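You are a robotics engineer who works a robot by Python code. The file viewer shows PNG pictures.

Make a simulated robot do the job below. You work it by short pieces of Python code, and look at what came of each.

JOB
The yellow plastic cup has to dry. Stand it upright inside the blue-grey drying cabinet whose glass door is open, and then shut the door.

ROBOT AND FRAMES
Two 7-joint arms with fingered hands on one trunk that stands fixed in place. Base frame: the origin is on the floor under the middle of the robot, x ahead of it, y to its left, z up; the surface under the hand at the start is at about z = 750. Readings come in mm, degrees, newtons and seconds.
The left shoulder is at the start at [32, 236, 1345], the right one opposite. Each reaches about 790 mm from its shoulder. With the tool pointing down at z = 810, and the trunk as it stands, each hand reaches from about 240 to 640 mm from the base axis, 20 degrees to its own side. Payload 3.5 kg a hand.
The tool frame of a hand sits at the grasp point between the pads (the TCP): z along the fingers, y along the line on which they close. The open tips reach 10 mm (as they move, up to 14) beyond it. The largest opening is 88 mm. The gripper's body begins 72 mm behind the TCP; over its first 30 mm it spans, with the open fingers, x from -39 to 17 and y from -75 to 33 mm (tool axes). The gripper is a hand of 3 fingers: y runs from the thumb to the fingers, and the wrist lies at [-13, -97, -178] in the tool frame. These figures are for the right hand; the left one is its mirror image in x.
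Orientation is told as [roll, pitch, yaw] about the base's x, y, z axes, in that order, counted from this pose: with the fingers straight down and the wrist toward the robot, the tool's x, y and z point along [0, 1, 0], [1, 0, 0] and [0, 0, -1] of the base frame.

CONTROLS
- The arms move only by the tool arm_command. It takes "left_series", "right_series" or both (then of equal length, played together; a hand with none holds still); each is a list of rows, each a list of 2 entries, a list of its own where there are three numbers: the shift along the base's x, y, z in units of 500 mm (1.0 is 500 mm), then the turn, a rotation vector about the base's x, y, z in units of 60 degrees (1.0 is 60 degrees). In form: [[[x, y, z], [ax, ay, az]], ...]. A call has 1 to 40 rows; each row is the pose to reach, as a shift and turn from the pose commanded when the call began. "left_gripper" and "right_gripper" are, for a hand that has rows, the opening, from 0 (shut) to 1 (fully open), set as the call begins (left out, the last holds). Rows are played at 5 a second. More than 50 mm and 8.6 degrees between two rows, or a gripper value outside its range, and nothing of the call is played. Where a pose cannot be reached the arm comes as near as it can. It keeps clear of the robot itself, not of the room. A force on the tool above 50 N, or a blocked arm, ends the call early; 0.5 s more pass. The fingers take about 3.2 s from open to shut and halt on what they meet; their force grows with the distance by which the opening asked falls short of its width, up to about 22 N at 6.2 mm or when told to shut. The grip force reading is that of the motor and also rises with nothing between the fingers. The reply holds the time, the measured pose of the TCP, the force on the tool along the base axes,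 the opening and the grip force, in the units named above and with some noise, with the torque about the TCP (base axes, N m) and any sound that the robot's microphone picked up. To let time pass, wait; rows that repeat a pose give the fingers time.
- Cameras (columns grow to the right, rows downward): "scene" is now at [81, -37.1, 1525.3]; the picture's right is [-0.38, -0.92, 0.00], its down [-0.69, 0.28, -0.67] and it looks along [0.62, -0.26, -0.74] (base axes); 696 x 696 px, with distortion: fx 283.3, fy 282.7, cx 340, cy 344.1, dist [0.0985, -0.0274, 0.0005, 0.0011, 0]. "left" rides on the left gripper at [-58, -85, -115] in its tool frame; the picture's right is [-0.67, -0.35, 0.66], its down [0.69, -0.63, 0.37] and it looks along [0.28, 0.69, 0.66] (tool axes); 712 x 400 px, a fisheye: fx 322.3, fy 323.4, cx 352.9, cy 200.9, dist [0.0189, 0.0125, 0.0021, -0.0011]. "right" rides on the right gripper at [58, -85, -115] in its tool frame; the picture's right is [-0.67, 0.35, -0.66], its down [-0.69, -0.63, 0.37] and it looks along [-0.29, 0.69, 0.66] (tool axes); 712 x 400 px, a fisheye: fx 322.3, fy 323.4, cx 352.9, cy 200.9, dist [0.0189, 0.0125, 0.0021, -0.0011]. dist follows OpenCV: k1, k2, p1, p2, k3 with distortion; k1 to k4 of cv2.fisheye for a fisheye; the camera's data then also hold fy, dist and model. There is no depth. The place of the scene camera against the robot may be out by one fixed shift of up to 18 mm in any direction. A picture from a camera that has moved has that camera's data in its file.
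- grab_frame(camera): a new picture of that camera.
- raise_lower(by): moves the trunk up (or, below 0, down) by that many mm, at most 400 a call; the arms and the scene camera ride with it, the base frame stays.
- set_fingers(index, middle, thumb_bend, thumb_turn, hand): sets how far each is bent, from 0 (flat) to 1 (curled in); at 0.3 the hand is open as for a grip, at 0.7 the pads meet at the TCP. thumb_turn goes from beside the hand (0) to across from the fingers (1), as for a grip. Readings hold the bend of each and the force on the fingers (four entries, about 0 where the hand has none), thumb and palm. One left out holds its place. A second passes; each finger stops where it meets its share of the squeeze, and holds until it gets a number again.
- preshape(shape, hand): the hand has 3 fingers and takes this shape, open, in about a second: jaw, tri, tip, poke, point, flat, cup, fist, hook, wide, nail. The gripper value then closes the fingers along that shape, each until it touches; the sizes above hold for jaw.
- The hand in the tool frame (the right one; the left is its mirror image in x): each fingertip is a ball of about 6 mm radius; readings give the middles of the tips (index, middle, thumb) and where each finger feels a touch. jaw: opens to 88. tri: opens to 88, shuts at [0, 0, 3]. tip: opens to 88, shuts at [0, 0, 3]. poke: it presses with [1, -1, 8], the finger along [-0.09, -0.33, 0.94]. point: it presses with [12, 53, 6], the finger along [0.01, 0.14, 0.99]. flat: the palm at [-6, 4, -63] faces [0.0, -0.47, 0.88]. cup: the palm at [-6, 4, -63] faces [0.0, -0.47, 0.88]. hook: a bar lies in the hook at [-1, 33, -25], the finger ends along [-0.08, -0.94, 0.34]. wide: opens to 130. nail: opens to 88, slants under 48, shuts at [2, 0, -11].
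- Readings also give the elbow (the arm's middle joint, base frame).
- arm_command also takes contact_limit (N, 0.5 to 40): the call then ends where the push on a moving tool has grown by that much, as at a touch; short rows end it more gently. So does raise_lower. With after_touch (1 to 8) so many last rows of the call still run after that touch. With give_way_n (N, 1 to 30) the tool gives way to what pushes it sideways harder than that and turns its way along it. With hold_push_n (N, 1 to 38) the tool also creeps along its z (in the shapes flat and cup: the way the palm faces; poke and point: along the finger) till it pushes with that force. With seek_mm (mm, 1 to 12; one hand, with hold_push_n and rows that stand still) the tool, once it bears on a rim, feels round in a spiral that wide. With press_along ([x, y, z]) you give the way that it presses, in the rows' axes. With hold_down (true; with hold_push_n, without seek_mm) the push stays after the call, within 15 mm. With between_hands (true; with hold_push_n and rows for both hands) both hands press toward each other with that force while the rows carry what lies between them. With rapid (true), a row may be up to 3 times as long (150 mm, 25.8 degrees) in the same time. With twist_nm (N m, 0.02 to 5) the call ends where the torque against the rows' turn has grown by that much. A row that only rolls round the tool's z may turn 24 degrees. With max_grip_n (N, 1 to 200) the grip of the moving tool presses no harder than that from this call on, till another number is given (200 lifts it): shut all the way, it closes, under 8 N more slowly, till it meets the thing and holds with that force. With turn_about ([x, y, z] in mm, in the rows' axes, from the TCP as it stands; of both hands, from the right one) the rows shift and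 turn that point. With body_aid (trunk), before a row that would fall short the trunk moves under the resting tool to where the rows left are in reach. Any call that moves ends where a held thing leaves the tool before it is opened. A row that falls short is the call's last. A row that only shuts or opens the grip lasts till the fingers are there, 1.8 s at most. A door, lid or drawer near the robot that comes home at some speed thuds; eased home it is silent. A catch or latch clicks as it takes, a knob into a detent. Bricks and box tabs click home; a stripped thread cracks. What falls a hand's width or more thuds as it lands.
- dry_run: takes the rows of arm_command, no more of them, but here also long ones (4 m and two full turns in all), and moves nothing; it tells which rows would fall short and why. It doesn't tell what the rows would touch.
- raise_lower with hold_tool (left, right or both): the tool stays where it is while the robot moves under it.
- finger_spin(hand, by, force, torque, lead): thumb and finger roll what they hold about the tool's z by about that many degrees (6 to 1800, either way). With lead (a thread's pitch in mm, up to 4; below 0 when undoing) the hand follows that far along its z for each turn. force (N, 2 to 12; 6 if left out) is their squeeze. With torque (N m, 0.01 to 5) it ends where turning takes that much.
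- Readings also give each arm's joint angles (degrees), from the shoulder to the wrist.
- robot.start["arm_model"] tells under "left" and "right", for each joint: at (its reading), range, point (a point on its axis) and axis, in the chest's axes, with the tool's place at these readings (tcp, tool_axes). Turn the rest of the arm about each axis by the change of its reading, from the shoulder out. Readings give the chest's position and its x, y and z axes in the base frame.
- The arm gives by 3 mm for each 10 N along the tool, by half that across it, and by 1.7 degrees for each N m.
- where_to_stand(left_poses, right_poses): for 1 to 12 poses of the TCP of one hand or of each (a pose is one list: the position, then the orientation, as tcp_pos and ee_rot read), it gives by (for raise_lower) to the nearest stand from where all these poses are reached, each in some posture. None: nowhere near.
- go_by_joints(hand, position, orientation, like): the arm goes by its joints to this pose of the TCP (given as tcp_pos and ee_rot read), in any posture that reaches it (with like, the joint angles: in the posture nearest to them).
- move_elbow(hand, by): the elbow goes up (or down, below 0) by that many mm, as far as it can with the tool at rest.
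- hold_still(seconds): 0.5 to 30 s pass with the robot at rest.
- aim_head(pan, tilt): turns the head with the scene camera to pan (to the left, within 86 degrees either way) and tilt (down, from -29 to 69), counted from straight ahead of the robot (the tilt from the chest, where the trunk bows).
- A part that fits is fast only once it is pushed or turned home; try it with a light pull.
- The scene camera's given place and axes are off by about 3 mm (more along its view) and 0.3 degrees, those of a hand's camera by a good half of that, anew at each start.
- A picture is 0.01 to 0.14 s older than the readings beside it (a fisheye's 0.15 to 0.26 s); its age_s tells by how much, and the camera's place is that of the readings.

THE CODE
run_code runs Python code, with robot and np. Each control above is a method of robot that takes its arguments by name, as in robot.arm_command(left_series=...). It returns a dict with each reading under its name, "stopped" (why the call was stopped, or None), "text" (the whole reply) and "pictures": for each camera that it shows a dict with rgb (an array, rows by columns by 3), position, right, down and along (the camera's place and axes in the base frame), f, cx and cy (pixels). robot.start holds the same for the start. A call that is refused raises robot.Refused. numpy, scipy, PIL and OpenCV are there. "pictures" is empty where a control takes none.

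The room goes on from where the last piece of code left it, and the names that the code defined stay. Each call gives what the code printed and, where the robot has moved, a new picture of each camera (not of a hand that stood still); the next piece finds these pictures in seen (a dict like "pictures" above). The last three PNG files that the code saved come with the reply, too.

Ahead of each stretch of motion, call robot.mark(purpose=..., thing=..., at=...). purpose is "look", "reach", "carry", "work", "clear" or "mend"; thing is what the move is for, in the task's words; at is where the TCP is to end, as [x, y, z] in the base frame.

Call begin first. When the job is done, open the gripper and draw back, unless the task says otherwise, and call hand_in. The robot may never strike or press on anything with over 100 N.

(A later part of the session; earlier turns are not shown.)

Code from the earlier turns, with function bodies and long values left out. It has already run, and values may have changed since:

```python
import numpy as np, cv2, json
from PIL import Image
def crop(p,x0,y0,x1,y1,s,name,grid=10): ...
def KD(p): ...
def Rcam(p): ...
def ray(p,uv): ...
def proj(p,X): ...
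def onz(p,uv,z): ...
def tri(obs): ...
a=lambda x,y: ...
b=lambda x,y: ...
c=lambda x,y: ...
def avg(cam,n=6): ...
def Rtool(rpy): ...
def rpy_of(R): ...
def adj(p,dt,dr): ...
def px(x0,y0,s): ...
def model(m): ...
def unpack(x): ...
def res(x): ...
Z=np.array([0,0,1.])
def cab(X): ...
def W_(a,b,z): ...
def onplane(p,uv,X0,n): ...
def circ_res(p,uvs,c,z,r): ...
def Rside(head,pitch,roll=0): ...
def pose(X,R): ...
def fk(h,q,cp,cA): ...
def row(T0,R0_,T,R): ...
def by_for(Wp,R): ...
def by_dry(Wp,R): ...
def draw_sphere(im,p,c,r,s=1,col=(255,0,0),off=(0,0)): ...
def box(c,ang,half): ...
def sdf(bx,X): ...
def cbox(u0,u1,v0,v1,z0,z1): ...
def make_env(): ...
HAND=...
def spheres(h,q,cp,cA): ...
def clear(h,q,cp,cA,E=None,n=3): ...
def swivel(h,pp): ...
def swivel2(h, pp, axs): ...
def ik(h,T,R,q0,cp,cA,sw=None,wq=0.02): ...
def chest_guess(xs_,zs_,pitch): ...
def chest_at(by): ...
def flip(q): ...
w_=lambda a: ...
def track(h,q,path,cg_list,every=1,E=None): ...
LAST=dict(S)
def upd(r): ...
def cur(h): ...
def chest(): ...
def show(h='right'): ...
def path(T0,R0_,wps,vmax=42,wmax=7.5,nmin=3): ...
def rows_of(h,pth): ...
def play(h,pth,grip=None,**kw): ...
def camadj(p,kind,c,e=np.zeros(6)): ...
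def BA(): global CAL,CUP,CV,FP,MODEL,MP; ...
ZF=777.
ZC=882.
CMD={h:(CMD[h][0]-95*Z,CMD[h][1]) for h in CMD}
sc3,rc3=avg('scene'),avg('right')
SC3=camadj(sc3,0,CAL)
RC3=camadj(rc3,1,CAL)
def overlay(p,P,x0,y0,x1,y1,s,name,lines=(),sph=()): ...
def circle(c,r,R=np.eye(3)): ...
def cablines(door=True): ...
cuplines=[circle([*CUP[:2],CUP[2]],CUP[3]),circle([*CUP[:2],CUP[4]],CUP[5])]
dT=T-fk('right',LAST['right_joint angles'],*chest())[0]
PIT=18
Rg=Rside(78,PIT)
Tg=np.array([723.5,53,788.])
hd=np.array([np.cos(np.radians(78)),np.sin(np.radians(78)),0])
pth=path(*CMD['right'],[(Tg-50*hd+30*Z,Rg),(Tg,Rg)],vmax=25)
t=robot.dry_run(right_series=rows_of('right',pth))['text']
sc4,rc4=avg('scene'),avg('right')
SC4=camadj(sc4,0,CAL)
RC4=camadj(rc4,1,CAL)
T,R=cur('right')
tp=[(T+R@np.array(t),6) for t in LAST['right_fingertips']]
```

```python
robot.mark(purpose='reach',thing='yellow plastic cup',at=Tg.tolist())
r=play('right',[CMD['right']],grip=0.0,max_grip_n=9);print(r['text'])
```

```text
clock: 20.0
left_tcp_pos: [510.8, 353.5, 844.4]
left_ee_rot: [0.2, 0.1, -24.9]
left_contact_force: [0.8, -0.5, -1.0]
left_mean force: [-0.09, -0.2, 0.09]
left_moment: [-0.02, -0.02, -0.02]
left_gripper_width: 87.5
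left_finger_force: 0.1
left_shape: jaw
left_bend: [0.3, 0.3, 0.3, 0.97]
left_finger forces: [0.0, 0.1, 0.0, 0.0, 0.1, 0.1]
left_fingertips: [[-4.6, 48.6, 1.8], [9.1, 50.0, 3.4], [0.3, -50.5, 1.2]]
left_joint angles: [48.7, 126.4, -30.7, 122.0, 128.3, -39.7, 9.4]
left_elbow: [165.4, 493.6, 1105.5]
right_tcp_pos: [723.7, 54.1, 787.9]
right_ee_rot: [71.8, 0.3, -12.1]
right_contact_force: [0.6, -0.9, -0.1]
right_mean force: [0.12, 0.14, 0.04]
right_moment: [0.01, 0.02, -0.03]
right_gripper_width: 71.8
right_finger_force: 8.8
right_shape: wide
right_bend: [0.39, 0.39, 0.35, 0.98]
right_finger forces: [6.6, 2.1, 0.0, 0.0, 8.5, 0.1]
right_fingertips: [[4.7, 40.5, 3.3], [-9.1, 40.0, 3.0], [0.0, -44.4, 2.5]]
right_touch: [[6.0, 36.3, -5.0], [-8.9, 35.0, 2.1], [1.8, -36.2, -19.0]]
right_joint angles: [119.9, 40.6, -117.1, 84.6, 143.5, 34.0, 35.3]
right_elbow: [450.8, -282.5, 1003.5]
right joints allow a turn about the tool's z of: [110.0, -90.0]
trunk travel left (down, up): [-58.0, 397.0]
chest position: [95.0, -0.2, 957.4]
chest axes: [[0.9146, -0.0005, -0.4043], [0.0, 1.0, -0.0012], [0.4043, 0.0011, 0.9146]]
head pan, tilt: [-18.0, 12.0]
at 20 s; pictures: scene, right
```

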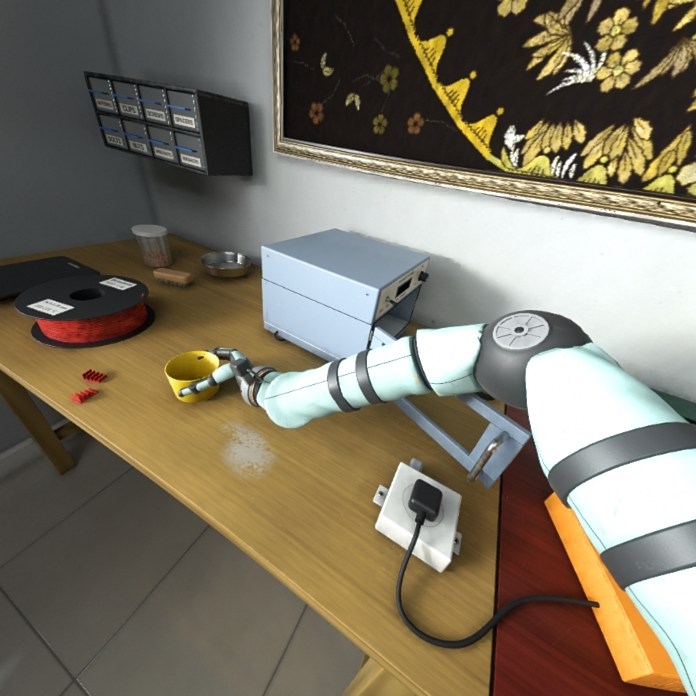

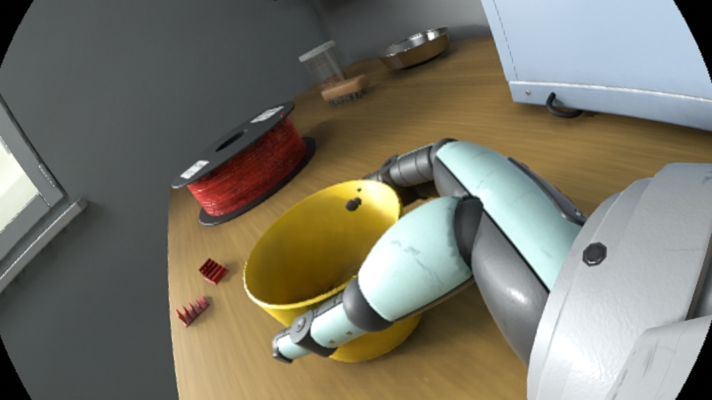

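```python
rc5=avg('right');ST5=dict(LAST);RC5=camadj(rc5,1,CAL)
crop(rc5,230,160,440,375,5,'a.png',10)
HAND0=list(HAND)
FING=[([0,-44,0],9),([0,-48,-20],11),([0,-44,-40],13),([-2,41,0],14),([-2,48,-22],18),([-2,42,-45],22)]
cc=[Rg.T@np.array([r_*np.cos(t),r_*np.sin(t),dz]) for t in np.linspace(0,2*np.pi,12,endpoint=False) for r_,dz in((38,16),(33,-34))]
def spheres(h,q,cp,cA):
    T,R,pp,axs=fk(h,q,cp,cA);out=[];dz=np.array([1,0,-2.3]);T=T+dz;pp=pp+dz
    for t in np.linspace(0,1,6): out.append((pp[1]*(1-t)+pp[3]*t,55,'upper'))
    out.append((pp[3]*.5+pp[4]*.5,48,'elbow'))
    out.append((pp[4]-axs[4]*60*np.sign(axs[4]@(pp[5]-pp[4])),42,'elbow'))
    for t in np.linspace(0,1,8): out.append((pp[4]*(1-t)+pp[5]*t,40 if t<1 else 46,'fore' if t<1 else 'wrist'))
    mir=np.array([1 if h=='right' else -1,1,1])
    for c_,r_ in HAND0: out.append((T+R@(np.array(c_)*mir),r_,'cam' if c_[0]>30 else 'hand'))
    for c_,r_ in FING: out.append((T+R@(np.array(c_)*mir),r_,'finger'))
    if HOLD and h=='right':
        for c_ in cc: out.append((T+R@c_,3,'cup'))
    return out
HOLD=True
Rp=Rside(61,PIT);Tpre=W_(140,-72,826);Tpl=W_(135,65,ZF+36)
qn=np.array(LAST['right_joint angles'])
for nm,w in (('over',[(Tg+[0,-8,70],Rg),([690,-130,1005],Rside(76,PIT)),([680,-270,1025],Rside(70,PIT)),(W_(140,-80,960),Rside(64,PIT)),(Tpre,Rp)]),):
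    pth=path(*CMD['right'],w,vmax=36);print(nm,len(pth))
    q=track('right',qn,pth,[chest()]*len(pth),1)
    print(robot.dry_run(right_series=rows_of('right',pth))['text'])
    p2=path(Tpre,Rp,[(Tpl+9*Z,Rp),(Tpl,Rp)],vmax=25)
    q=track('right',q,p2,[chest()]*len(p2),2)
```

```text
over 26
0 [724.  53. 797.] [ 120.   41. -117.   85.  144.   34.   35.] 0.0 sw 38 [ 452. -285. 1005.] [(6, 'table', 'cup'), (59, 'door', 'elbow')]
1 [724.  51. 817.] [ 123.   42. -118.   87.  146.   33.   35.] 0.0 sw 39 [ 449. -287. 1021.] [(26, 'table', 'cup'), (71, 'door', 'fore')]
2 [724.  47. 846.] [ 127.   44. -119.   89.  149.   31.   35.] 0.0 sw 40 [ 443. -292. 1043.] [(55, 'table', 'cup'), (86, 'door', 'fore')]
3 [723.  41. 872.] [ 131.   47. -120.   90.  152.   28.   36.] 0.0 sw 41 [ 435. -299. 1062.] [(82, 'table', 'cup'), (97, 'door', 'fore')]
4 [720.  26. 898.] [ 134.   50. -121.   93.  154.   26.   36.] 0.0 sw 41 [ 425. -312. 1080.] [(105, 'door', 'fore'), (107, 'table', 'cup')]
5 [716.   6. 923.] [ 138.   54. -122.   96.  155.   23.   36.] 0.0 sw 41 [ 411. -331. 1096.] [(98, 'top', 'finger'), (103, 'sideL', 'finger')]
6 [710. -20. 946.] [ 141.   60. -123.   98.  156.   20.   37.] 0.0 sw 39 [ 394. -352. 1109.] [(83, 'top', 'finger'), (97, 'sideL', 'finger')]
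7 [704. -48. 967.] [ 144.   65. -124.  101.  156.   16.   37.] 0.0 sw 38 [ 375. -375. 1117.] [(68, 'top', 'finger'), (94, 'sideL', 'finger')]
8 [698. -78. 985.] [ 147.   70. -125.  102.  157.   11.   38.] 0.0 sw 35 [ 355. -398. 1121.] [(56, 'top', 'finger'), (95, 'sideL', 'finger')]
9 [ 693. -108.  998.] [ 149.   76. -126.  103.  157.    7.   38.] 0.0 sw 32 [ 336. -418. 1120.] [(49, 'top', 'finger'), (96, 'sideL', 'cup')]
10 [ 689. -136. 1007.] [ 149.   80. -126.  103.  157.    3.   38.] 0.0 sw 30 [ 321. -435. 1115.] [(45, 'top', 'finger'), (88, 'sideL', 'cup')]
11 [ 686. -166. 1013.] [ 151.   84. -126.  103.  157.   -1.   38.] 0.0 sw 27 [ 304. -451. 1110.] [(39, 'top', 'cup'), (80, 'switch', 'finger')]
12 [ 683. -198. 1019.] [ 152.   89. -128.  102.  157.   -5.   38.] 0.0 sw 24 [ 288. -465. 1104.] [(26, 'top', 'cup'), (64, 'switch', 'cup')]
13 [ 681. -231. 1023.] [ 154.   92. -129.  101.  157.   -9.   39.] 0.0 sw 22 [ 272. -476. 1097.] [(26, 'top', 'cup'), (54, 'switch', 'cup')]
14 [ 680. -262. 1025.] [ 154.   96. -129.  100.  157.  -13.   39.] 0.0 sw 19 [ 260. -486. 1088.] [(28, 'top', 'cup'), (52, 'switch', 'cup')]
15 [ 683. -293. 1023.] [ 151.   98. -126.   97.  161.  -16.   35.] 0.0 sw 17 [ 253. -493. 1079.] [(28, 'top', 'cup'), (50, 'switch', 'cup')]
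16 [ 693. -328. 1015.] [ 137.  100. -113.   92.  164.  -21.   32.] 0.2 sw 15 [ 255. -498. 1063.] [(30, 'top', 'cup'), (42, 'switch', 'cup')]
17 [ 708. -362. 1001.] [113.  99. -88.  85. 164. -26.  31.] 0.3 sw 12 [ 263. -503. 1039.] [(34, 'top', 'cup'), (40, 'switch', 'cup')]
18 [ 722. -389.  985.] [ 96.  96. -71.  78. 164. -30.  30.] 0.2 sw 9 [ 274. -504. 1017.] [(41, 'top', 'cup'), (56, 'switch', 'cup')]
19 [ 731. -404.  966.] [ 89.  94. -63.  74. 164. -32.  28.] 0.1 sw 7 [ 282. -504. 1002.] [(43, 'top', 'cup'), (51, 'knob', 'finger')]
20 [ 734. -405.  946.] [ 84.  93. -60.  74. 164. -29.  25.] 0.0 sw 8 [ 283. -505.  991.] [(37, 'top', 'cup'), (43, 'knob', 'finger')]
21 [ 736. -405.  919.] [ 77.  91. -56.  75. 164. -26.  22.] 0.0 sw 8 [ 284. -506.  977.] [(35, 'top', 'cup'), (40, 'knob', 'finger')]
22 [ 737. -404.  886.] [ 70.  88. -50.  75. 164. -23.  18.] 0.0 sw 7 [ 285. -507.  957.] [(33, 'top', 'cup'), (44, 'knob', 'finger')]
23 [ 738. -402.  855.] [ 65.  85. -46.  74. 164. -21.  13.] 0.0 sw 6 [ 286. -506.  936.] [(34, 'top', 'cup'), (54, 'floor', 'cup')]
24 [ 738. -401.  834.] [ 62.  83. -43.  74. 164. -20.  10.] 0.0 sw 4 [ 286. -505.  922.] [(40, 'floor', 'cup'), (43, 'table', 'cup')]
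25 [ 738. -400.  826.] [ 60.  82. -42.  74. 164. -20.   9.] 0.0 sw 4 [ 286. -504.  916.] [(35, 'table', 'cup'), (37, 'floor', 'cup')]
every row is in reach
right fingertips at the last pose, as now bent (base frame): [[776.0, -416.0, 830.0], [773.0, -419.0, 816.0], [700.0, -376.0, 825.0]]
0 [ 745. -394.  826.] [ 62.  81. -44.  73. 163. -19.  10.] 0.0 sw 4 [ 293. -501.  915.] [(29, 'floor', 'cup'), (35, 'table', 'cup')]
2 [ 778. -363.  826.] [ 72.  76. -53.  68. 158. -17.  14.] 0.0 sw 3 [ 326. -480.  914.] [(9, 'floor', 'cup'), (35, 'table', 'cup')]
4 [ 811. -332.  825.] [ 80.  70. -59.  61. 156. -17.  16.] 0.0 sw 2 [ 359. -454.  912.] [(9, 'floor', 'cup'), (24, 'top', 'finger')]
6 [ 831. -313.  824.] [ 84.  65. -61.  56. 155. -17.  17.] 0.0 sw 1 [ 379. -433.  909.] [(7, 'floor', 'cup'), (22, 'top', 'hand')]
8 [ 839. -306.  822.] [ 85.  63. -61.  53. 154. -18.  16.] 0.0 sw 0 [ 386. -424.  907.] [(5, 'floor', 'cup'), (22, 'top', 'hand')]
10 [ 839. -306.  813.] [ 83.  62. -59.  52. 155. -18.  15.] 0.0 sw -1 [ 386. -422.  900.] [(-3, 'floor', 'cup'), (22, 'table', 'cup')]
at 20 s; pictures: scene, a.png
```

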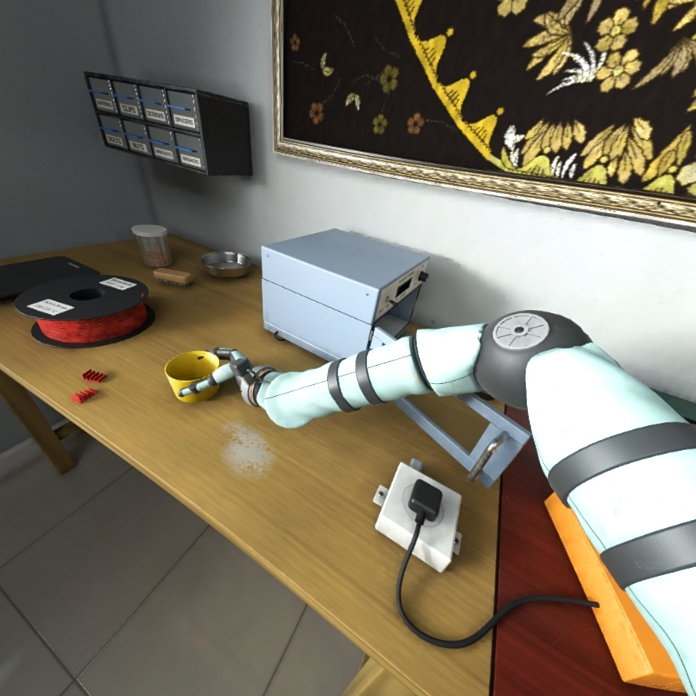

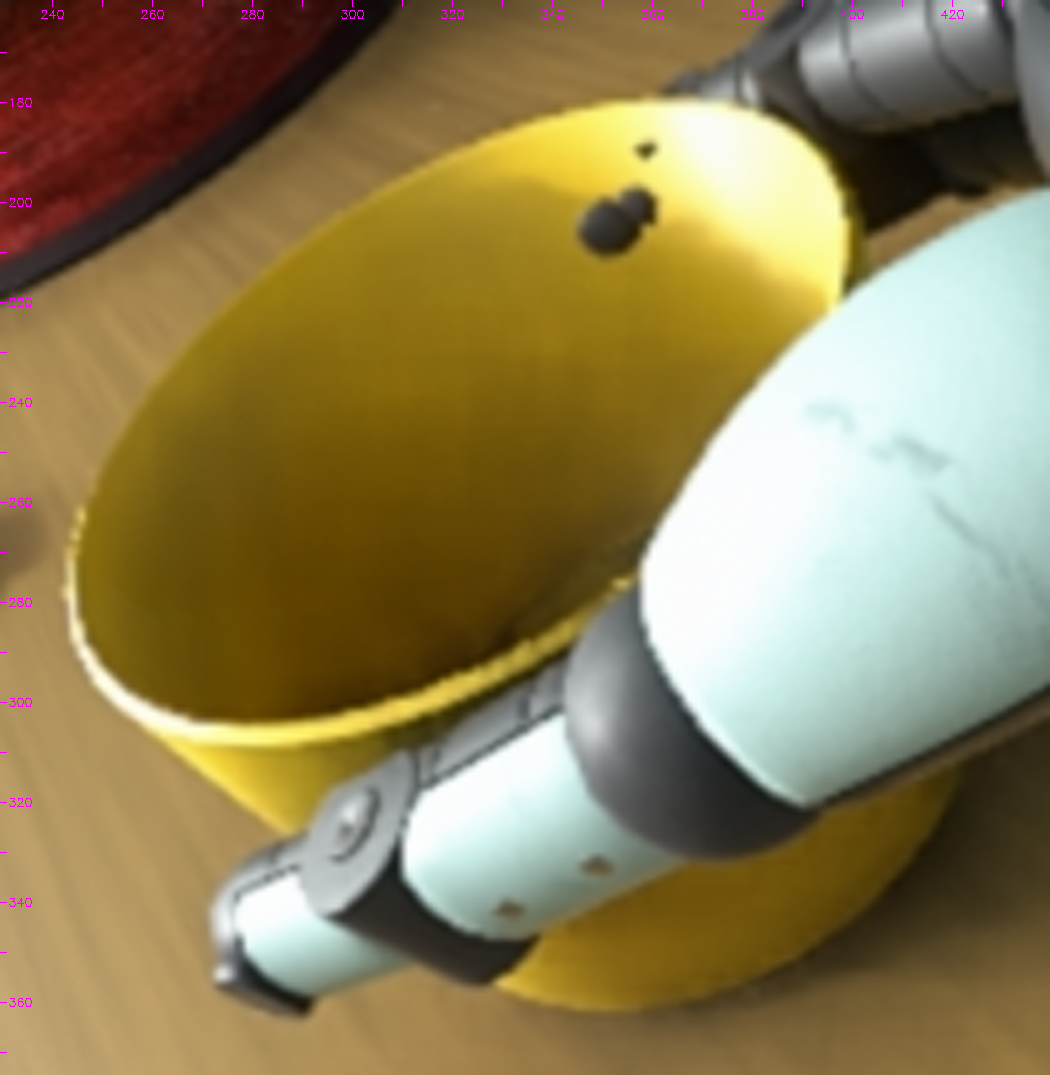

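```python
def sim(h,q,pth,E=None):
    Q=[];cl=[];sw=[];es=[]
    for T,R in pth:
        q,e=ik(h,T,R,q,*chest(),None,0.05);Q.append(q);es.append(e);cl.append(clear(h,q,*chest(),E=E,n=20));sw.append(swivel2(h,*fk(h,q,*chest())[2:]))
    return np.array(Q),cl,np.array(sw),max(es)
def worst(cl,skip=()):
    d={}
    for c_ in cl:
        for v,k,p in c_:
            if (k,p) in skip: continue
            if k not in d or v<d[k][0]: d[k]=(v,k,p)
    return sorted(d.values())[:5]
for hs in ((80,82,72,66),(86,90,78,68),(90,96,84,72),(92,100,88,76),(84,84,70,61),(94,104,90,70)):
    w=[(Tg+[0,-6,70],Rside(79,PIT)),([690,-130,1005],Rside(hs[0],PIT)),([665,-275,1030],Rside(hs[1],PIT)),(W_(138,-85,960),Rside(hs[2],PIT)),(Tpre,Rside(hs[3],PIT))]
    pth=path(*CMD['right'],w,vmax=36);p2=path(*pth[-1],[(Tpl+9*Z,Rp)],vmax=25)
    Q,cl,sw,e=sim('right',qn,pth+p2)
    print(hs,'e',round(e,1),'q6min',Q[:,5].min().round(),'q1max',Q[:,0].max().round(),'q3min',Q[:,2].min().round(),'q7max',Q[:,6].max().round(),'sw',sw.min().round(),sw[len(pth)-1].round(),sw[-1].round(),Q[len(pth)-1].round(),Q[-1].round())
    print('    ',worst(cl[2:len(pth)]),worst(cl[len(pth):],[('floor','cup'),('table','cup')]))
```

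```text
(80, 82, 72, 66) e 0.2 q6min -51.0 q1max 141.0 q3min -120.0 q7max 41.0 sw -3.0 -1.0 -2.0 [ 61.  79. -39.  68. 164. -31.  11.] [ 84.  62. -59.  53. 150. -18.  19.]
     [(30, 'top', 'cup'), (35, 'table', 'cup'), (37, 'floor', 'cup'), (40, 'knob', 'finger'), (41, 'tape', 'hand')] [(22, 'top', 'hand'), (25, 'switch', 'cam'), (32, 'door', 'elbow'), (41, 'tape', 'hand'), (43, 'sideR', 'finger')]
(86, 90, 78, 68) e 0.1 q6min -67.0 q1max 135.0 q3min -118.0 q7max 41.0 sw -13.0 -5.0 -5.0 [ 60.  76. -34.  65. 159. -36.  14.] [ 82.  61. -55.  53. 143. -19.  24.]
     [(29, 'top', 'cup'), (35, 'table', 'cup'), (37, 'floor', 'cup'), (38, 'knob', 'finger'), (41, 'tape', 'hand')] [(22, 'top', 'hand'), (25, 'switch', 'cam'), (31, 'door', 'elbow'), (41, 'tape', 'hand'), (43, 'sideR', 'finger')]
(90, 96, 84, 72) e 0.1 q6min -83.0 q1max 133.0 q3min -118.0 q7max 42.0 sw -23.0 -12.0 -9.0 [ 61.  72. -29.  59. 156. -46.  17.] [ 81.  60. -50.  53. 137. -21.  28.]
     [(29, 'top', 'cup'), (33, 'orange', 'upper'), (34, 'knob', 'finger'), (35, 'table', 'cup'), (38, 'floor', 'cup')] [(22, 'top', 'hand'), (25, 'switch', 'cam'), (30, 'door', 'elbow'), (32, 'orange', 'upper'), (42, 'tape', 'hand')]
(92, 100, 88, 76) e 0.1 q6min -95.0 q1max 132.0 q3min -118.0 q7max 44.0 sw -31.0 -18.0 -12.0 [ 63.  69. -25.  52. 156. -57.  18.] [ 79.  60. -47.  53. 132. -22.  31.]
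     [(27, 'orange', 'upper'), (29, 'top', 'cup'), (31, 'knob', 'finger'), (35, 'table', 'cup'), (38, 'floor', 'cup')] [(22, 'top', 'hand'), (25, 'switch', 'cam'), (26, 'orange', 'upper'), (29, 'door', 'elbow'), (42, 'sideR', 'finger')]
(84, 84, 70, 61) e 0.1 q6min -50.0 q1max 135.0 q3min -118.0 q7max 42.0 sw -2.0 3.0 -1.0 [ 60.  82. -41.  74. 161. -20.  11.] [ 84.  62. -60.  53. 152. -18.  18.]
     [(30, 'top', 'cup'), (35, 'table', 'cup'), (37, 'floor', 'cup'), (41, 'knob', 'finger'), (41, 'tape', 'hand')] [(22, 'top', 'hand'), (25, 'switch', 'cam'), (32, 'door', 'elbow'), (41, 'tape', 'hand'), (44, 'sideR', 'finger')]
(94, 104, 90, 70) e 0.8 q6min -107.0 q1max 132.0 q3min -118.0 q7max 46.0 sw -39.0 -15.0 -14.0 [ 57.  71. -23.  62. 149. -44.  21.] [ 79.  59. -45.  53. 129. -23.  33.]
     [(24, 'orange', 'upper'), (29, 'top', 'cup'), (32, 'knob', 'finger'), (35, 'table', 'cup'), (37, 'floor', 'cup')] [(22, 'top', 'hand'), (24, 'orange', 'upper'), (25, 'switch', 'cam'), (28, 'door', 'elbow'), (42, 'tape', 'hand')]
at 20 s; pictures: none, as the robot has not moved
```

```python
for hs,ps,(x1,x2),zt_ in (((70,64,62,61),(18,18,18),(640,600),965),((70,64,62,61),(8,4,8),(640,600),965),((72,68,64,61),(4,-2,4),(640,600),970),((72,68,64,61),(4,-2,4),(690,670),1025),((72,66,62,61),(8,4,8),(700,690),1025),((66,58,56,61),(8,4,6),(710,710),1025),((66,58,56,61),(2,-4,0),(710,710),1025)):
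    w=[(Tg+[0,-6,70],Rside(77,PIT-2)),([x1,-130,zt_-12],Rside(hs[0],ps[0])),([x2,-275,zt_],Rside(hs[1],ps[1])),(W_(138,-110 if zt_<1000 else -85,zt_-45),Rside(hs[2],ps[2])),(Tpre,Rside(hs[3],PIT))]
    pth=path(*CMD['right'],w,vmax=36);p2=path(*pth[-1],[(Tpl+9*Z,Rp)],vmax=25)
    Q,cl,sw,e=sim('right',qn,pth+p2)
    print(hs,ps,x2,zt_,'e',round(e,1),'q6min',Q[:,5].min().round(),'q5max',Q[:,4].max().round(),'q1max',Q[:,0].max().round(),'q3min',Q[:,2].min().round(),'q7max',Q[:,6].max().round(),'sw',sw.min().round(),sw[len(pth)-1].round(),sw[-1].round(),Q[len(pth)-1].round(),Q[-1].round())
    print('    ',worst(cl[2:len(pth)]),worst(cl[len(pth):],[('floor','cup'),('table','cup')]))
```

```text
(70, 64, 62, 61) (18, 18, 18) 600 965 e 14.8 q6min -28.0 q5max 164.0 q1max 165.0 q3min -147.0 q7max 36.0 sw -8.0 -3.0 -8.0 [ 56.  79. -33.  73. 148. -22.  21.] [ 81.  61. -51.  53. 138. -20.  28.]
     [(27, 'door', 'cup'), (31, 'top', 'finger'), (35, 'table', 'cup'), (37, 'floor', 'cup'), (41, 'tape', 'hand')] [(22, 'top', 'hand'), (25, 'switch', 'cam'), (30, 'door', 'elbow'), (41, 'tape', 'hand'), (42, 'orange', 'upper')]
(70, 64, 62, 61) (8, 4, 8) 600 965 e 0.5 q6min 12.0 q5max 151.0 q1max 142.0 q3min -127.0 q7max 128.0 sw 14.0 42.0 45.0 [ 113.   85. -123.   74.   58.   33.  114.] [ 111.   62. -122.   53.   63.   27.  123.]
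     [(24, 'door', 'wrist'), (33, 'top', 'finger'), (35, 'table', 'cup'), (37, 'floor', 'cup'), (37, 'handle', 'wrist')] [(22, 'top', 'hand'), (25, 'switch', 'cam'), (41, 'tape', 'hand'), (44, 'sideR', 'finger'), (46, 'door', 'elbow')]
(72, 68, 64, 61) (4, -2, 4) 600 970 e 0.1 q6min 23.0 q5max 150.0 q1max 134.0 q3min -118.0 q7max 129.0 sw 19.0 38.0 40.0 [ 107.   87. -115.   74.   53.   30.  118.] [ 108.   63. -115.   53.   57.   25.  126.]
     [(12, 'door', 'wrist'), (25, 'handle', 'wrist'), (32, 'top', 'finger'), (35, 'table', 'cup'), (37, 'floor', 'cup')] [(22, 'top', 'hand'), (25, 'switch', 'cam'), (41, 'tape', 'hand'), (44, 'door', 'elbow'), (44, 'sideR', 'finger')]
(72, 68, 64, 61) (4, -2, 4) 670 1025 e 0.4 q6min 10.0 q5max 152.0 q1max 138.0 q3min -118.0 q7max 147.0 sw 14.0 32.0 33.0 [  99.   88. -102.   75.   45.   26.  123.] [ 104.   64. -105.   53.   46.   21.  132.]
     [(24, 'top', 'cup'), (35, 'table', 'cup'), (37, 'floor', 'cup'), (41, 'knob', 'finger'), (41, 'tape', 'hand')] [(22, 'top', 'hand'), (25, 'switch', 'cam'), (41, 'door', 'elbow'), (41, 'tape', 'hand'), (44, 'sideR', 'finger')]
(72, 66, 62, 61) (8, 4, 8) 690 1025 e 0.3 q6min -26.0 q5max 164.0 q1max 141.0 q3min -119.0 q7max 50.0 sw -3.0 1.0 -3.0 [ 59.  81. -39.  74. 158. -21.  14.] [ 83.  62. -58.  53. 148. -18.  21.]
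     [(21, 'top', 'cup'), (35, 'table', 'cup'), (37, 'floor', 'cup'), (41, 'tape', 'hand'), (42, 'knob', 'finger')] [(22, 'top', 'hand'), (25, 'switch', 'cam'), (32, 'door', 'elbow'), (41, 'tape', 'hand'), (44, 'sideR', 'finger')]
(66, 58, 56, 61) (8, 4, 6) 710 1025 e 1.4 q6min 7.0 q5max 159.0 q1max 147.0 q3min -130.0 q7max 130.0 sw 17.0 45.0 49.0 [ 116.   84. -129.   74.   61.   35.  112.] [ 113.   61. -127.   53.   67.   29.  121.]
     [(20, 'top', 'cup'), (35, 'table', 'cup'), (37, 'floor', 'cup'), (41, 'tape', 'hand'), (45, 'knob', 'finger')] [(22, 'top', 'hand'), (25, 'switch', 'cam'), (41, 'tape', 'hand'), (44, 'sideR', 'finger'), (47, 'door', 'elbow')]
(66, 58, 56, 61) (2, -4, 0) 710 1025 e 0.3 q6min 17.0 q5max 153.0 q1max 140.0 q3min -119.0 q7max 124.0 sw 18.0 40.0 43.0 [ 110.   86. -119.   74.   55.   31.  116.] [ 110.   63. -118.   53.   60.   26.  124.]
     [(17, 'top', 'cup'), (35, 'table', 'cup'), (37, 'floor', 'cup'), (41, 'tape', 'hand'), (43, 'switch', 'cup')] [(22, 'top', 'hand'), (25, 'switch', 'cam'), (41, 'tape', 'hand'), (44, 'sideR', 'finger'), (45, 'door', 'elbow')]
at 20 s; pictures: none, as the robot has not moved
```

```python
Tpre=W_(140,-75,828)
w=[(Tg+[0,-6,70],Rside(77,PIT-2)),([668,-130,1008],Rside(68,3)),([648,-278,1025],Rside(60,-3)),(W_(138,-102,970),Rside(58,2)),(Tpre,Rp)]
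pth=path(*CMD['right'],w,vmax=34);p2=path(*pth[-1],[(Tpl+9*Z,Rp)],vmax=25)
Q,cl,sw,e=sim('right',qn,pth+p2)
wc=worst(cl[2:len(pth)],[('table','cup')])
print(len(pth),e,Q[:,5].min(),np.abs(np.diff(Q,axis=0)).max(0),sw.round(),Q[len(pth)-1].round(),wc)
t=robot.dry_run(right_series=rows_of('right',pth))['text'];print(t)
if 'every row is in reach' in t and wc[0][0]>=28 and Q[:,5].min()>12:
    robot.mark(purpose='carry',thing='yellow plastic cup',at=Tpre.tolist())
    r=play('right',pth);show();print(LAST.get('right_touch'))
```

```text
29 0.35857135167012555 14.60305789093074 [ 3.4   5.7   3.44  7.84 26.39  5.48 26.5 ] [38. 39. 39. 40. 40. 39. 38. 36. 34. 32. 29. 27. 24. 22. 19. 17. 16. 15. 16. 19. 23. 27. 30. 32. 35. 38. 41. 42. 43. 43. 43. 43. 43. 44. 45. 46. 47.] [ 114.   86. -126.   75.   58.   33.  114.] [(32, 'top', 'cup'), (40, 'floor', 'cup'), (43, 'tape', 'hand'), (51, 'knob', 'finger'), (55, 'switch', 'cup')]
every row is in reach
right fingertips at the last pose, as now bent (base frame): [[773.0, -418.0, 832.0], [771.0, -421.0, 818.0], [698.0, -378.0, 827.0]]
stopped None t 26.9
  tcp_pos [736.2, -400.8, 829.7]
  ee_rot [71.9, 0.0, -29.0]
  contact_force [-0.1, -0.7, -1.1]
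  gripper_width 75.4
  finger_force 9.5
  finger forces [6.9, 2.8, 0.0, 0.0, 9.6, 0.0]
  fingertips [[5.4, 38.2, 2.7], [-9.5, 39.3, 3.3], [-0.9, -48.7, 2.1]]
  joint angles [111.5, 87.7, -118.8, 76.1, 53.9, 29.5, 117.2]
  elbow [310.3, -483.6, 1010.5]
  chest [96.3, -0.3, 955.0] pitch 24.0 travel [-58.0, 397.0] fk [ 735.68 -399.64  831.41] sw 38 [(40, 'table', 'cup'), (41, 'floor', 'cup'), (47, 'tape', 'hand')]
[[5.6, 37.0, -5.0], [-9.2, 35.2, 2.7], [1.9, -37.4, -19.1]]
at 27 s; pictures: scene, right
```

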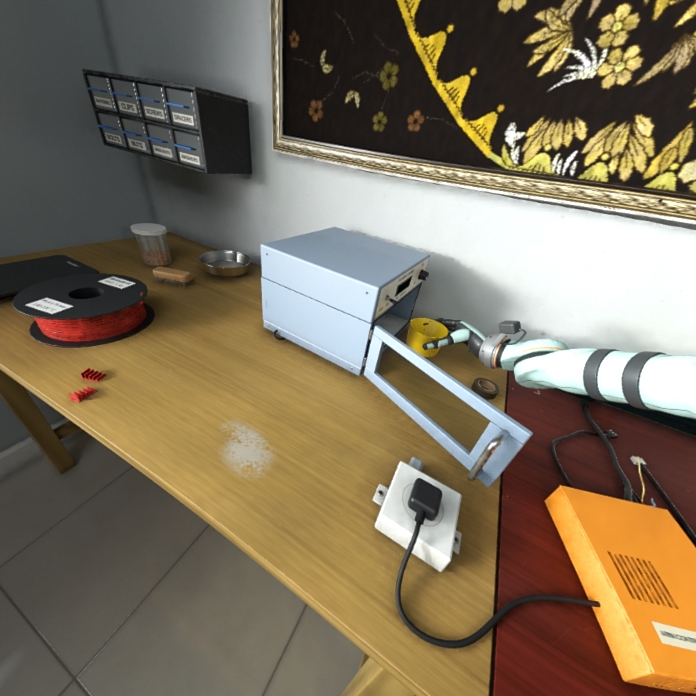

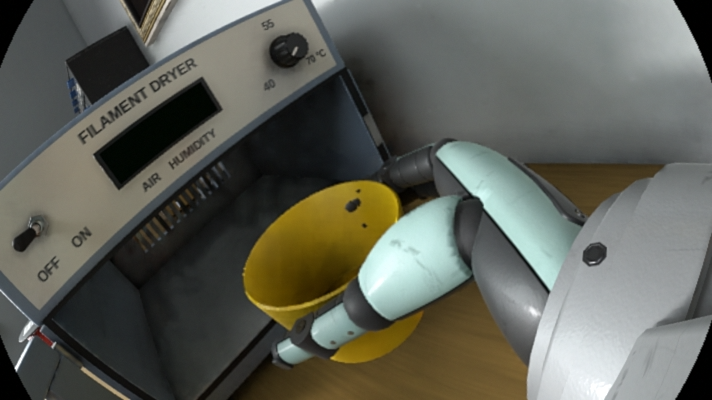

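```python
sc6,rc6=avg('scene'),avg('right');ST6=dict(LAST)
SC6=camadj(sc6,0,CAL);RC6=camadj(rc6,1,CAL)
ch=[(W_(8,0,ZF),W_(259,0,ZF)),(W_(8,0,ZC),W_(259,0,ZC)),(W_(8,0,ZF),W_(8,0,ZC)),(W_(259,0,ZF),W_(259,0,ZC)),(W_(8,0,ZF),W_(8,250,ZF)),(W_(259,0,ZF),W_(259,250,ZF)),(W_(8,250,ZF),W_(259,250,ZF))]
g=dict(rc6);g['rgb']=(255*(rc6['rgb']/255.)**.6).astype(np.uint8)
overlay(g,RC6,0,0,460,400,3,'a.png',ch+[circle(W_(135,65,ZF),34)])
crop(rc6,230,160,440,375,5,'b.png',10)
overlay(sc6,SC6,330,250,550,420,6,'c.png',cablines())
```

```text
at 27 s; pictures: a.png, b.png, c.png
```

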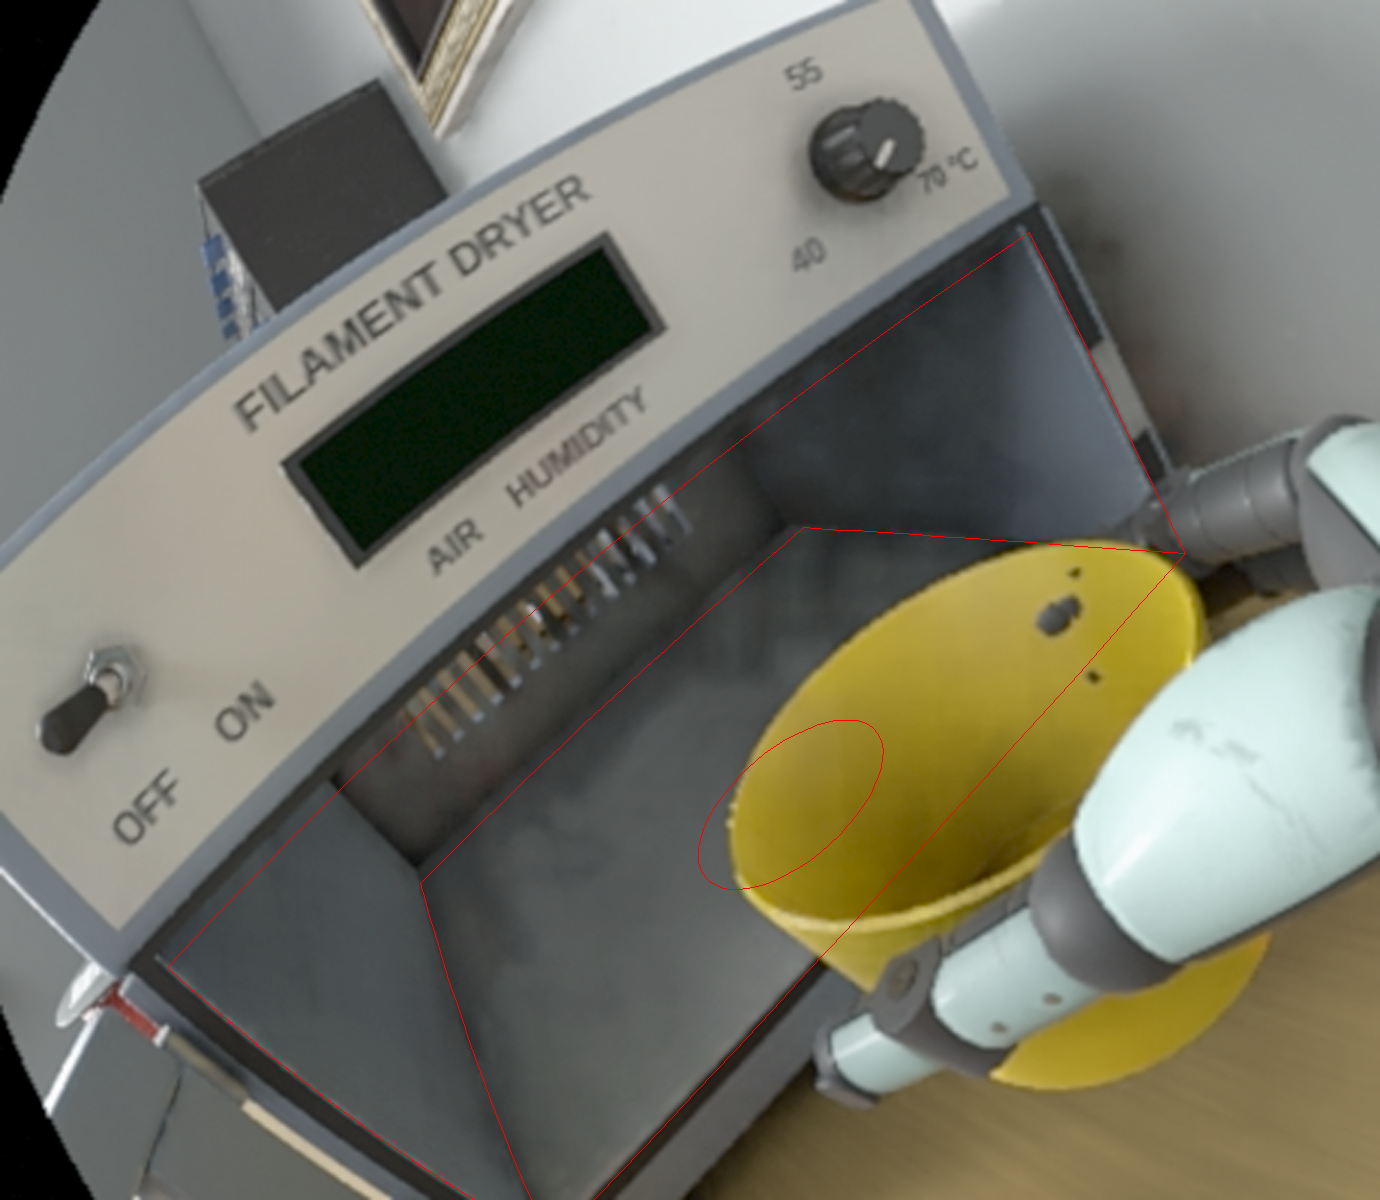

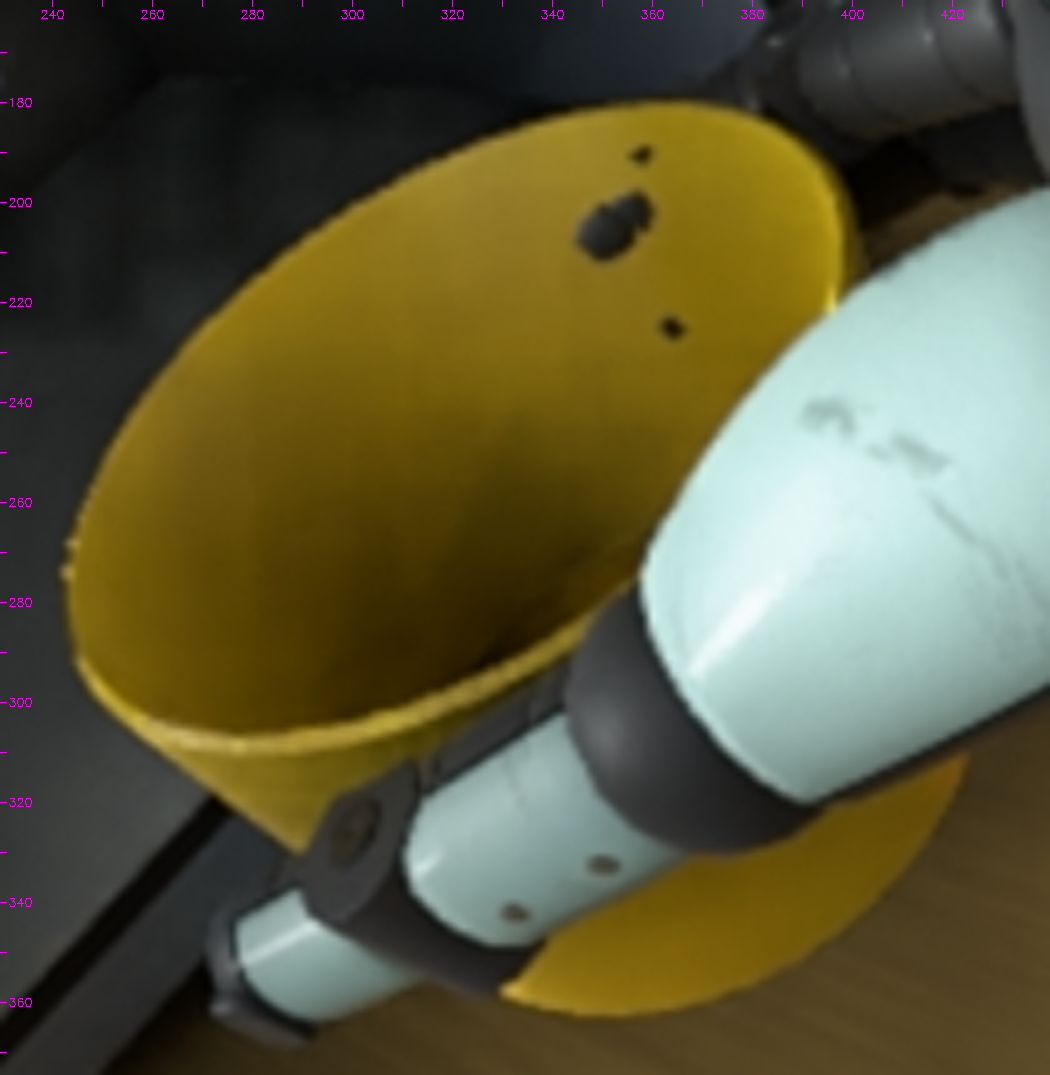

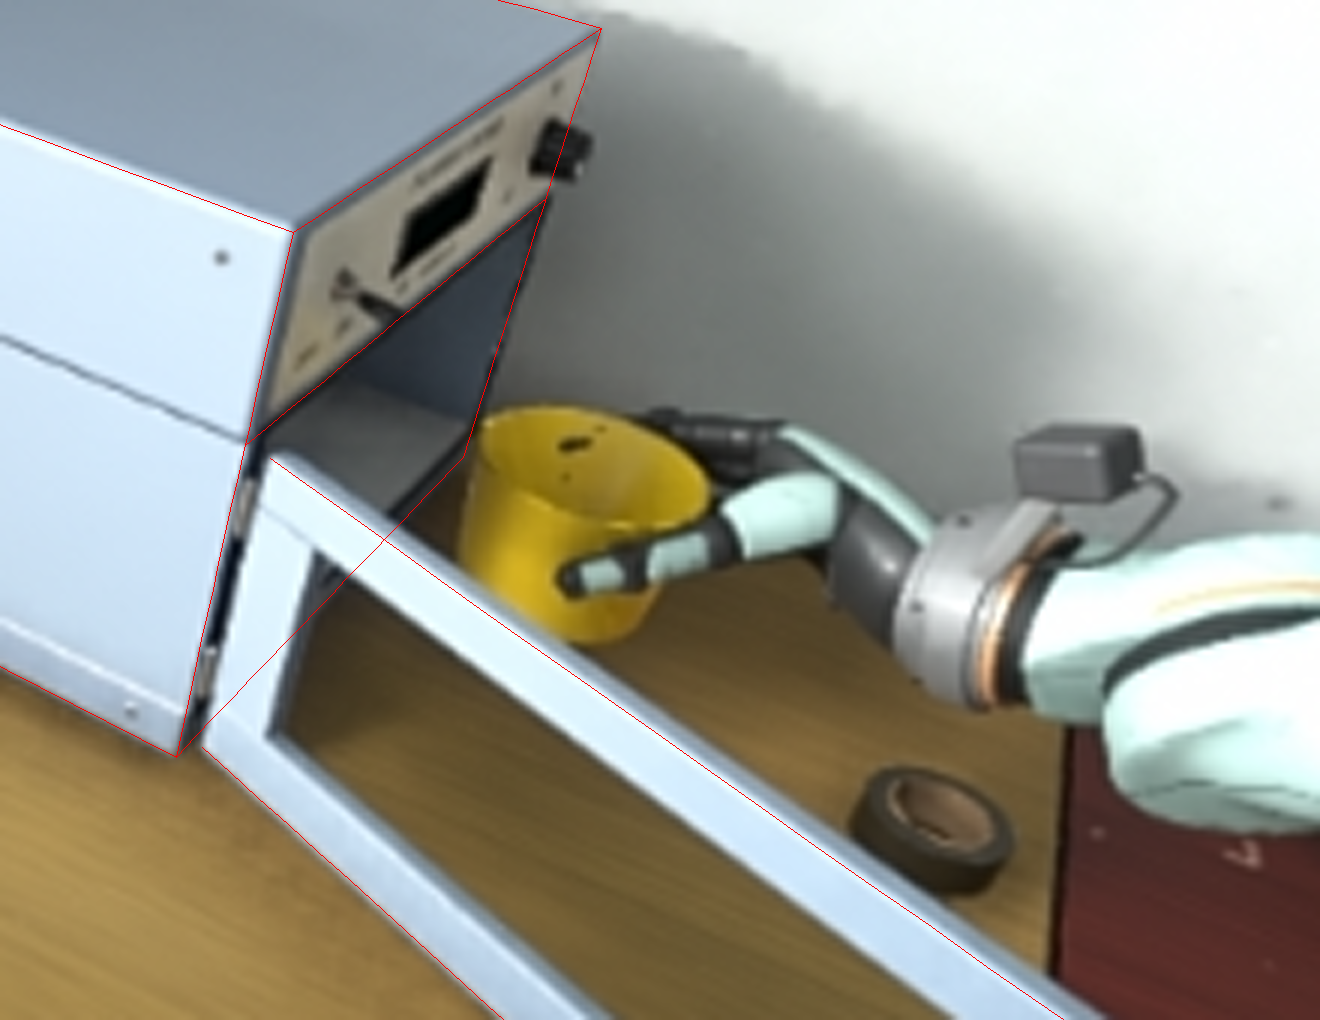

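```python
ZF=778.;ZC=883.;ENV=make_env()
Tin=W_(137,68,824.5)
p2=path(*CMD['right'],[(W_(138,20,826.5),Rp),(Tin,Rp)],vmax=20)
Q,cl,sw,e=sim('right',np.array(LAST['right_joint angles']),p2);wc=worst(cl,[('floor','cup'),('table','cup')]);print(len(p2),e,sw.round(),Q[-1].round(),wc)
t=robot.dry_run(right_series=rows_of('right',p2))['text'];print(t)
if 'every row is in reach' in t and wc[0][0]>=15:
    robot.mark(purpose='carry',thing='yellow plastic cup',at=W_(137,68,815).tolist())
    r=play('right',p2);show()
    if r['stopped'] is None and np.linalg.norm(r['right_contact_force'])<3:
        p3=[(Tin-Z*d,Rp) for d in (3,5.5,7.5,9,10.5,12,13.5,15)]
        r=play('right',p3,contact_limit=2.5);show()
```

```text
10 0.016584818871693514 [39. 39. 39. 39. 39. 39. 40. 41. 42. 42.] [ 110.   63. -118.   52.   58.   26.  126.] [(21, 'top', 'hand'), (25, 'switch', 'cam'), (43, 'sideR', 'finger'), (43, 'tape', 'hand'), (44, 'door', 'elbow')]
every row is in reach
right fingertips at the last pose, as now bent (base frame): [[878.0, -321.0, 828.0], [876.0, -325.0, 815.0], [801.0, -281.0, 823.0]]
stopped None t 29.6
  tcp_pos [842.7, -305.8, 825.5]
  ee_rot [71.9, 0.0, -29.0]
  contact_force [-0.5, -0.1, 0.2]
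  gripper_width 71.5
  finger_force 8.5
  finger forces [6.4, 1.7, 0.1, 0.0, 7.8, 0.0]
  fingertips [[5.1, 39.6, 3.8], [-8.8, 38.9, 4.2], [0.0, -46.4, 1.4]]
  joint angles [110.8, 62.4, -119.2, 52.1, 58.0, 25.8, 126.9]
  elbow [406.1, -397.4, 983.4]
  chest [95.4, 1.4, 956.1] pitch 23.9 travel [-58.0, 397.0] fk [ 842.14 -303.98  826.79] sw 43 [(9, 'floor', 'cup'), (18, 'top', 'hand'), (22, 'switch', 'cam')]
stopped stopped in row 6 (right hand): the force on the tool changed by as much as was asked; the commanded pose now lies on the row's line, as far along as the tool got t 31.3
  tcp_pos [842.2, -307.3, 817.8]
  ee_rot [71.9, 0.0, -29.0]
  contact_force [-0.2, 1.1, 0.3]
  gripper_width 71.4
  finger_force 9.2
  finger forces [6.3, 1.5, 0.1, 0.1, 7.8, 0.0]
  fingertips [[5.1, 39.6, 3.8], [-8.8, 38.9, 4.2], [0.0, -46.4, 1.4]]
  joint angles [109.4, 62.4, -117.7, 52.3, 58.7, 25.7, 125.1]
  elbow [405.9, -400.3, 981.6]
  chest [95.3, 1.4, 956.1] pitch 23.9 travel [-58.0, 397.0] fk [ 840.47 -303.17  819.08] sw 42 [(1, 'floor', 'cup'), (22, 'switch', 'cam'), (24, 'top', 'cam')]
at 31 s; pictures: scene, right
```

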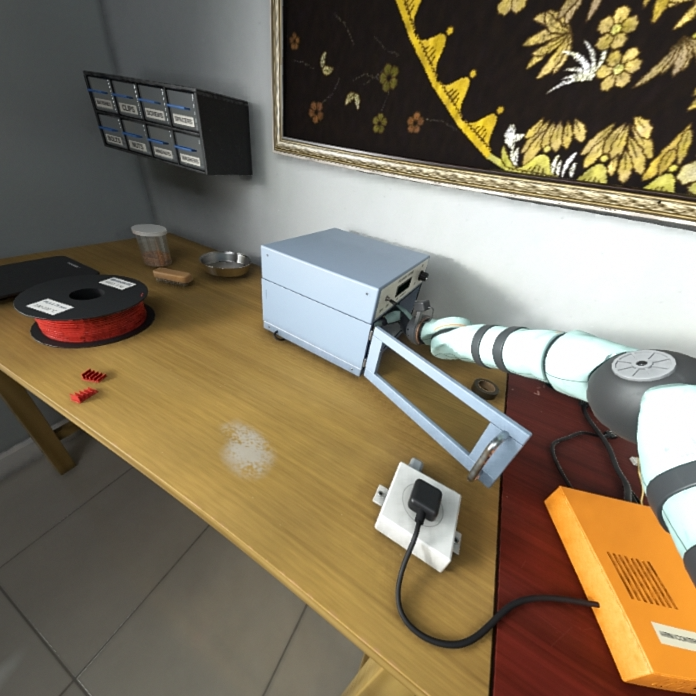

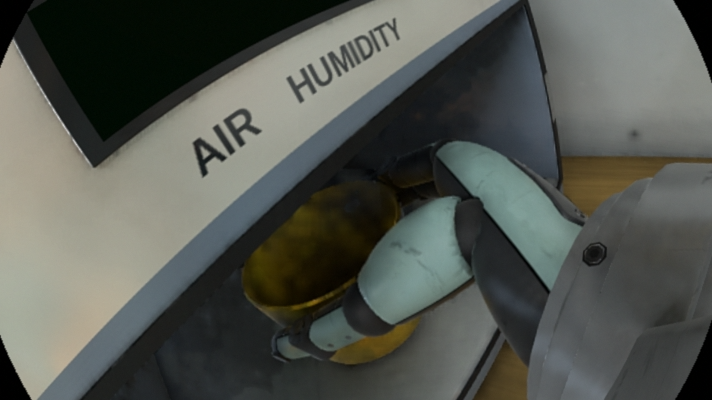

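```python
HOLD=False
FING=[([0,-61,-5],8),([0,-58,-22],10),([0,-50,-40],13),([5,59,-3],6),([-9,59.5,-2.5],6),([7,61,-19],8),([-10,62,-18],8),([9,54,-37],10),([-11,55,-36],10),([10,38,-48],11),([-12,38,-48],11),([10,24,-58],12),([-12,24,-58],12)]
T0=CMD['right'][0];hv=np.array([np.cos(np.radians(57)),np.sin(np.radians(57)),0])
Tout=W_(152,-62,838)
pout=path(*CMD['right'],[(T0-55*hv+4*Z,Rp),(Tout,Rside(58,22))],vmax=24)
Q,cl,sw,e=sim('right',np.array(LAST['right_joint angles']),pout);wc=worst(cl);print(len(pout),e,sw.round(),Q[-1].round(),wc)
robot.mark(purpose='clear',thing='yellow plastic cup',at=Tout.tolist())
r=play('right',[CMD['right']],grip=0.83);show()
rel=r['pictures'].get('right')
if rel is not None: Image.fromarray((255*(rel['rgb']/255.)**.6).astype(np.uint8)).save('a.png')
if r['stopped'] is None and r['right_gripper_width']>102 and max(r['right_finger forces'])<.5 and wc[0][0]>12:
    r=play('right',pout);show()
```

```text
8 0.015703023790015237 [43. 44. 44. 43. 42. 41. 40. 39.] [ 116.   85. -122.   74.   54.   23.  122.] [(23, 'floor', 'finger'), (27, 'top', 'finger'), (29, 'sideR', 'finger'), (32, 'switch', 'cam'), (41, 'door', 'elbow')]
stopped None t 33.0
  tcp_pos [843.4, -306.7, 817.3]
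  ee_rot [71.9, 0.0, -29.0]
  contact_force [0.6, 1.0, -0.8]
  gripper_width 109.0
  finger_force 0.1
  finger forces [0.1, 0.0, 0.1, 0.0, 0.1, 0.1]
  fingertips [[5.0, 59.1, -4.0], [-9.4, 60.3, -2.5], [-0.2, -60.1, -4.2]]
  joint angles [109.4, 62.3, -117.8, 52.1, 58.6, 25.7, 125.4]
  elbow [404.7, -400.4, 977.2]
  chest [95.4, 1.4, 956.1] pitch 23.9 travel [-58.0, 397.0] fk [ 841.02 -303.59  818.8 ] sw 42 [(22, 'switch', 'cam'), (24, 'floor', 'finger'), (24, 'top', 'cam')]
stopped None t 35.1
  tcp_pos [753.5, -402.2, 837.4]
  ee_rot [68.3, 0.1, -31.9]
  contact_force [0.0, -0.4, -1.0]
  gripper_width 109.0
  finger_force 0.0
  finger forces [0.1, 0.1, 0.1, 0.0, 0.1, 0.1]
  fingertips [[5.0, 59.1, -4.0], [-9.4, 60.3, -2.5], [-0.2, -60.1, -4.2]]
  joint angles [114.4, 86.1, -119.4, 74.8, 53.6, 22.2, 121.3]
  elbow [318.4, -480.2, 1018.7]
  chest [95.0, 1.0, 956.2] pitch 23.9 travel [-58.0, 397.0] fk [ 751.6  -399.15  839.83] sw 37 [(53, 'top', 'finger'), (59, 'knob', 'finger'), (62, 'sideR', 'finger')]
at 35 s; pictures: scene, right
```

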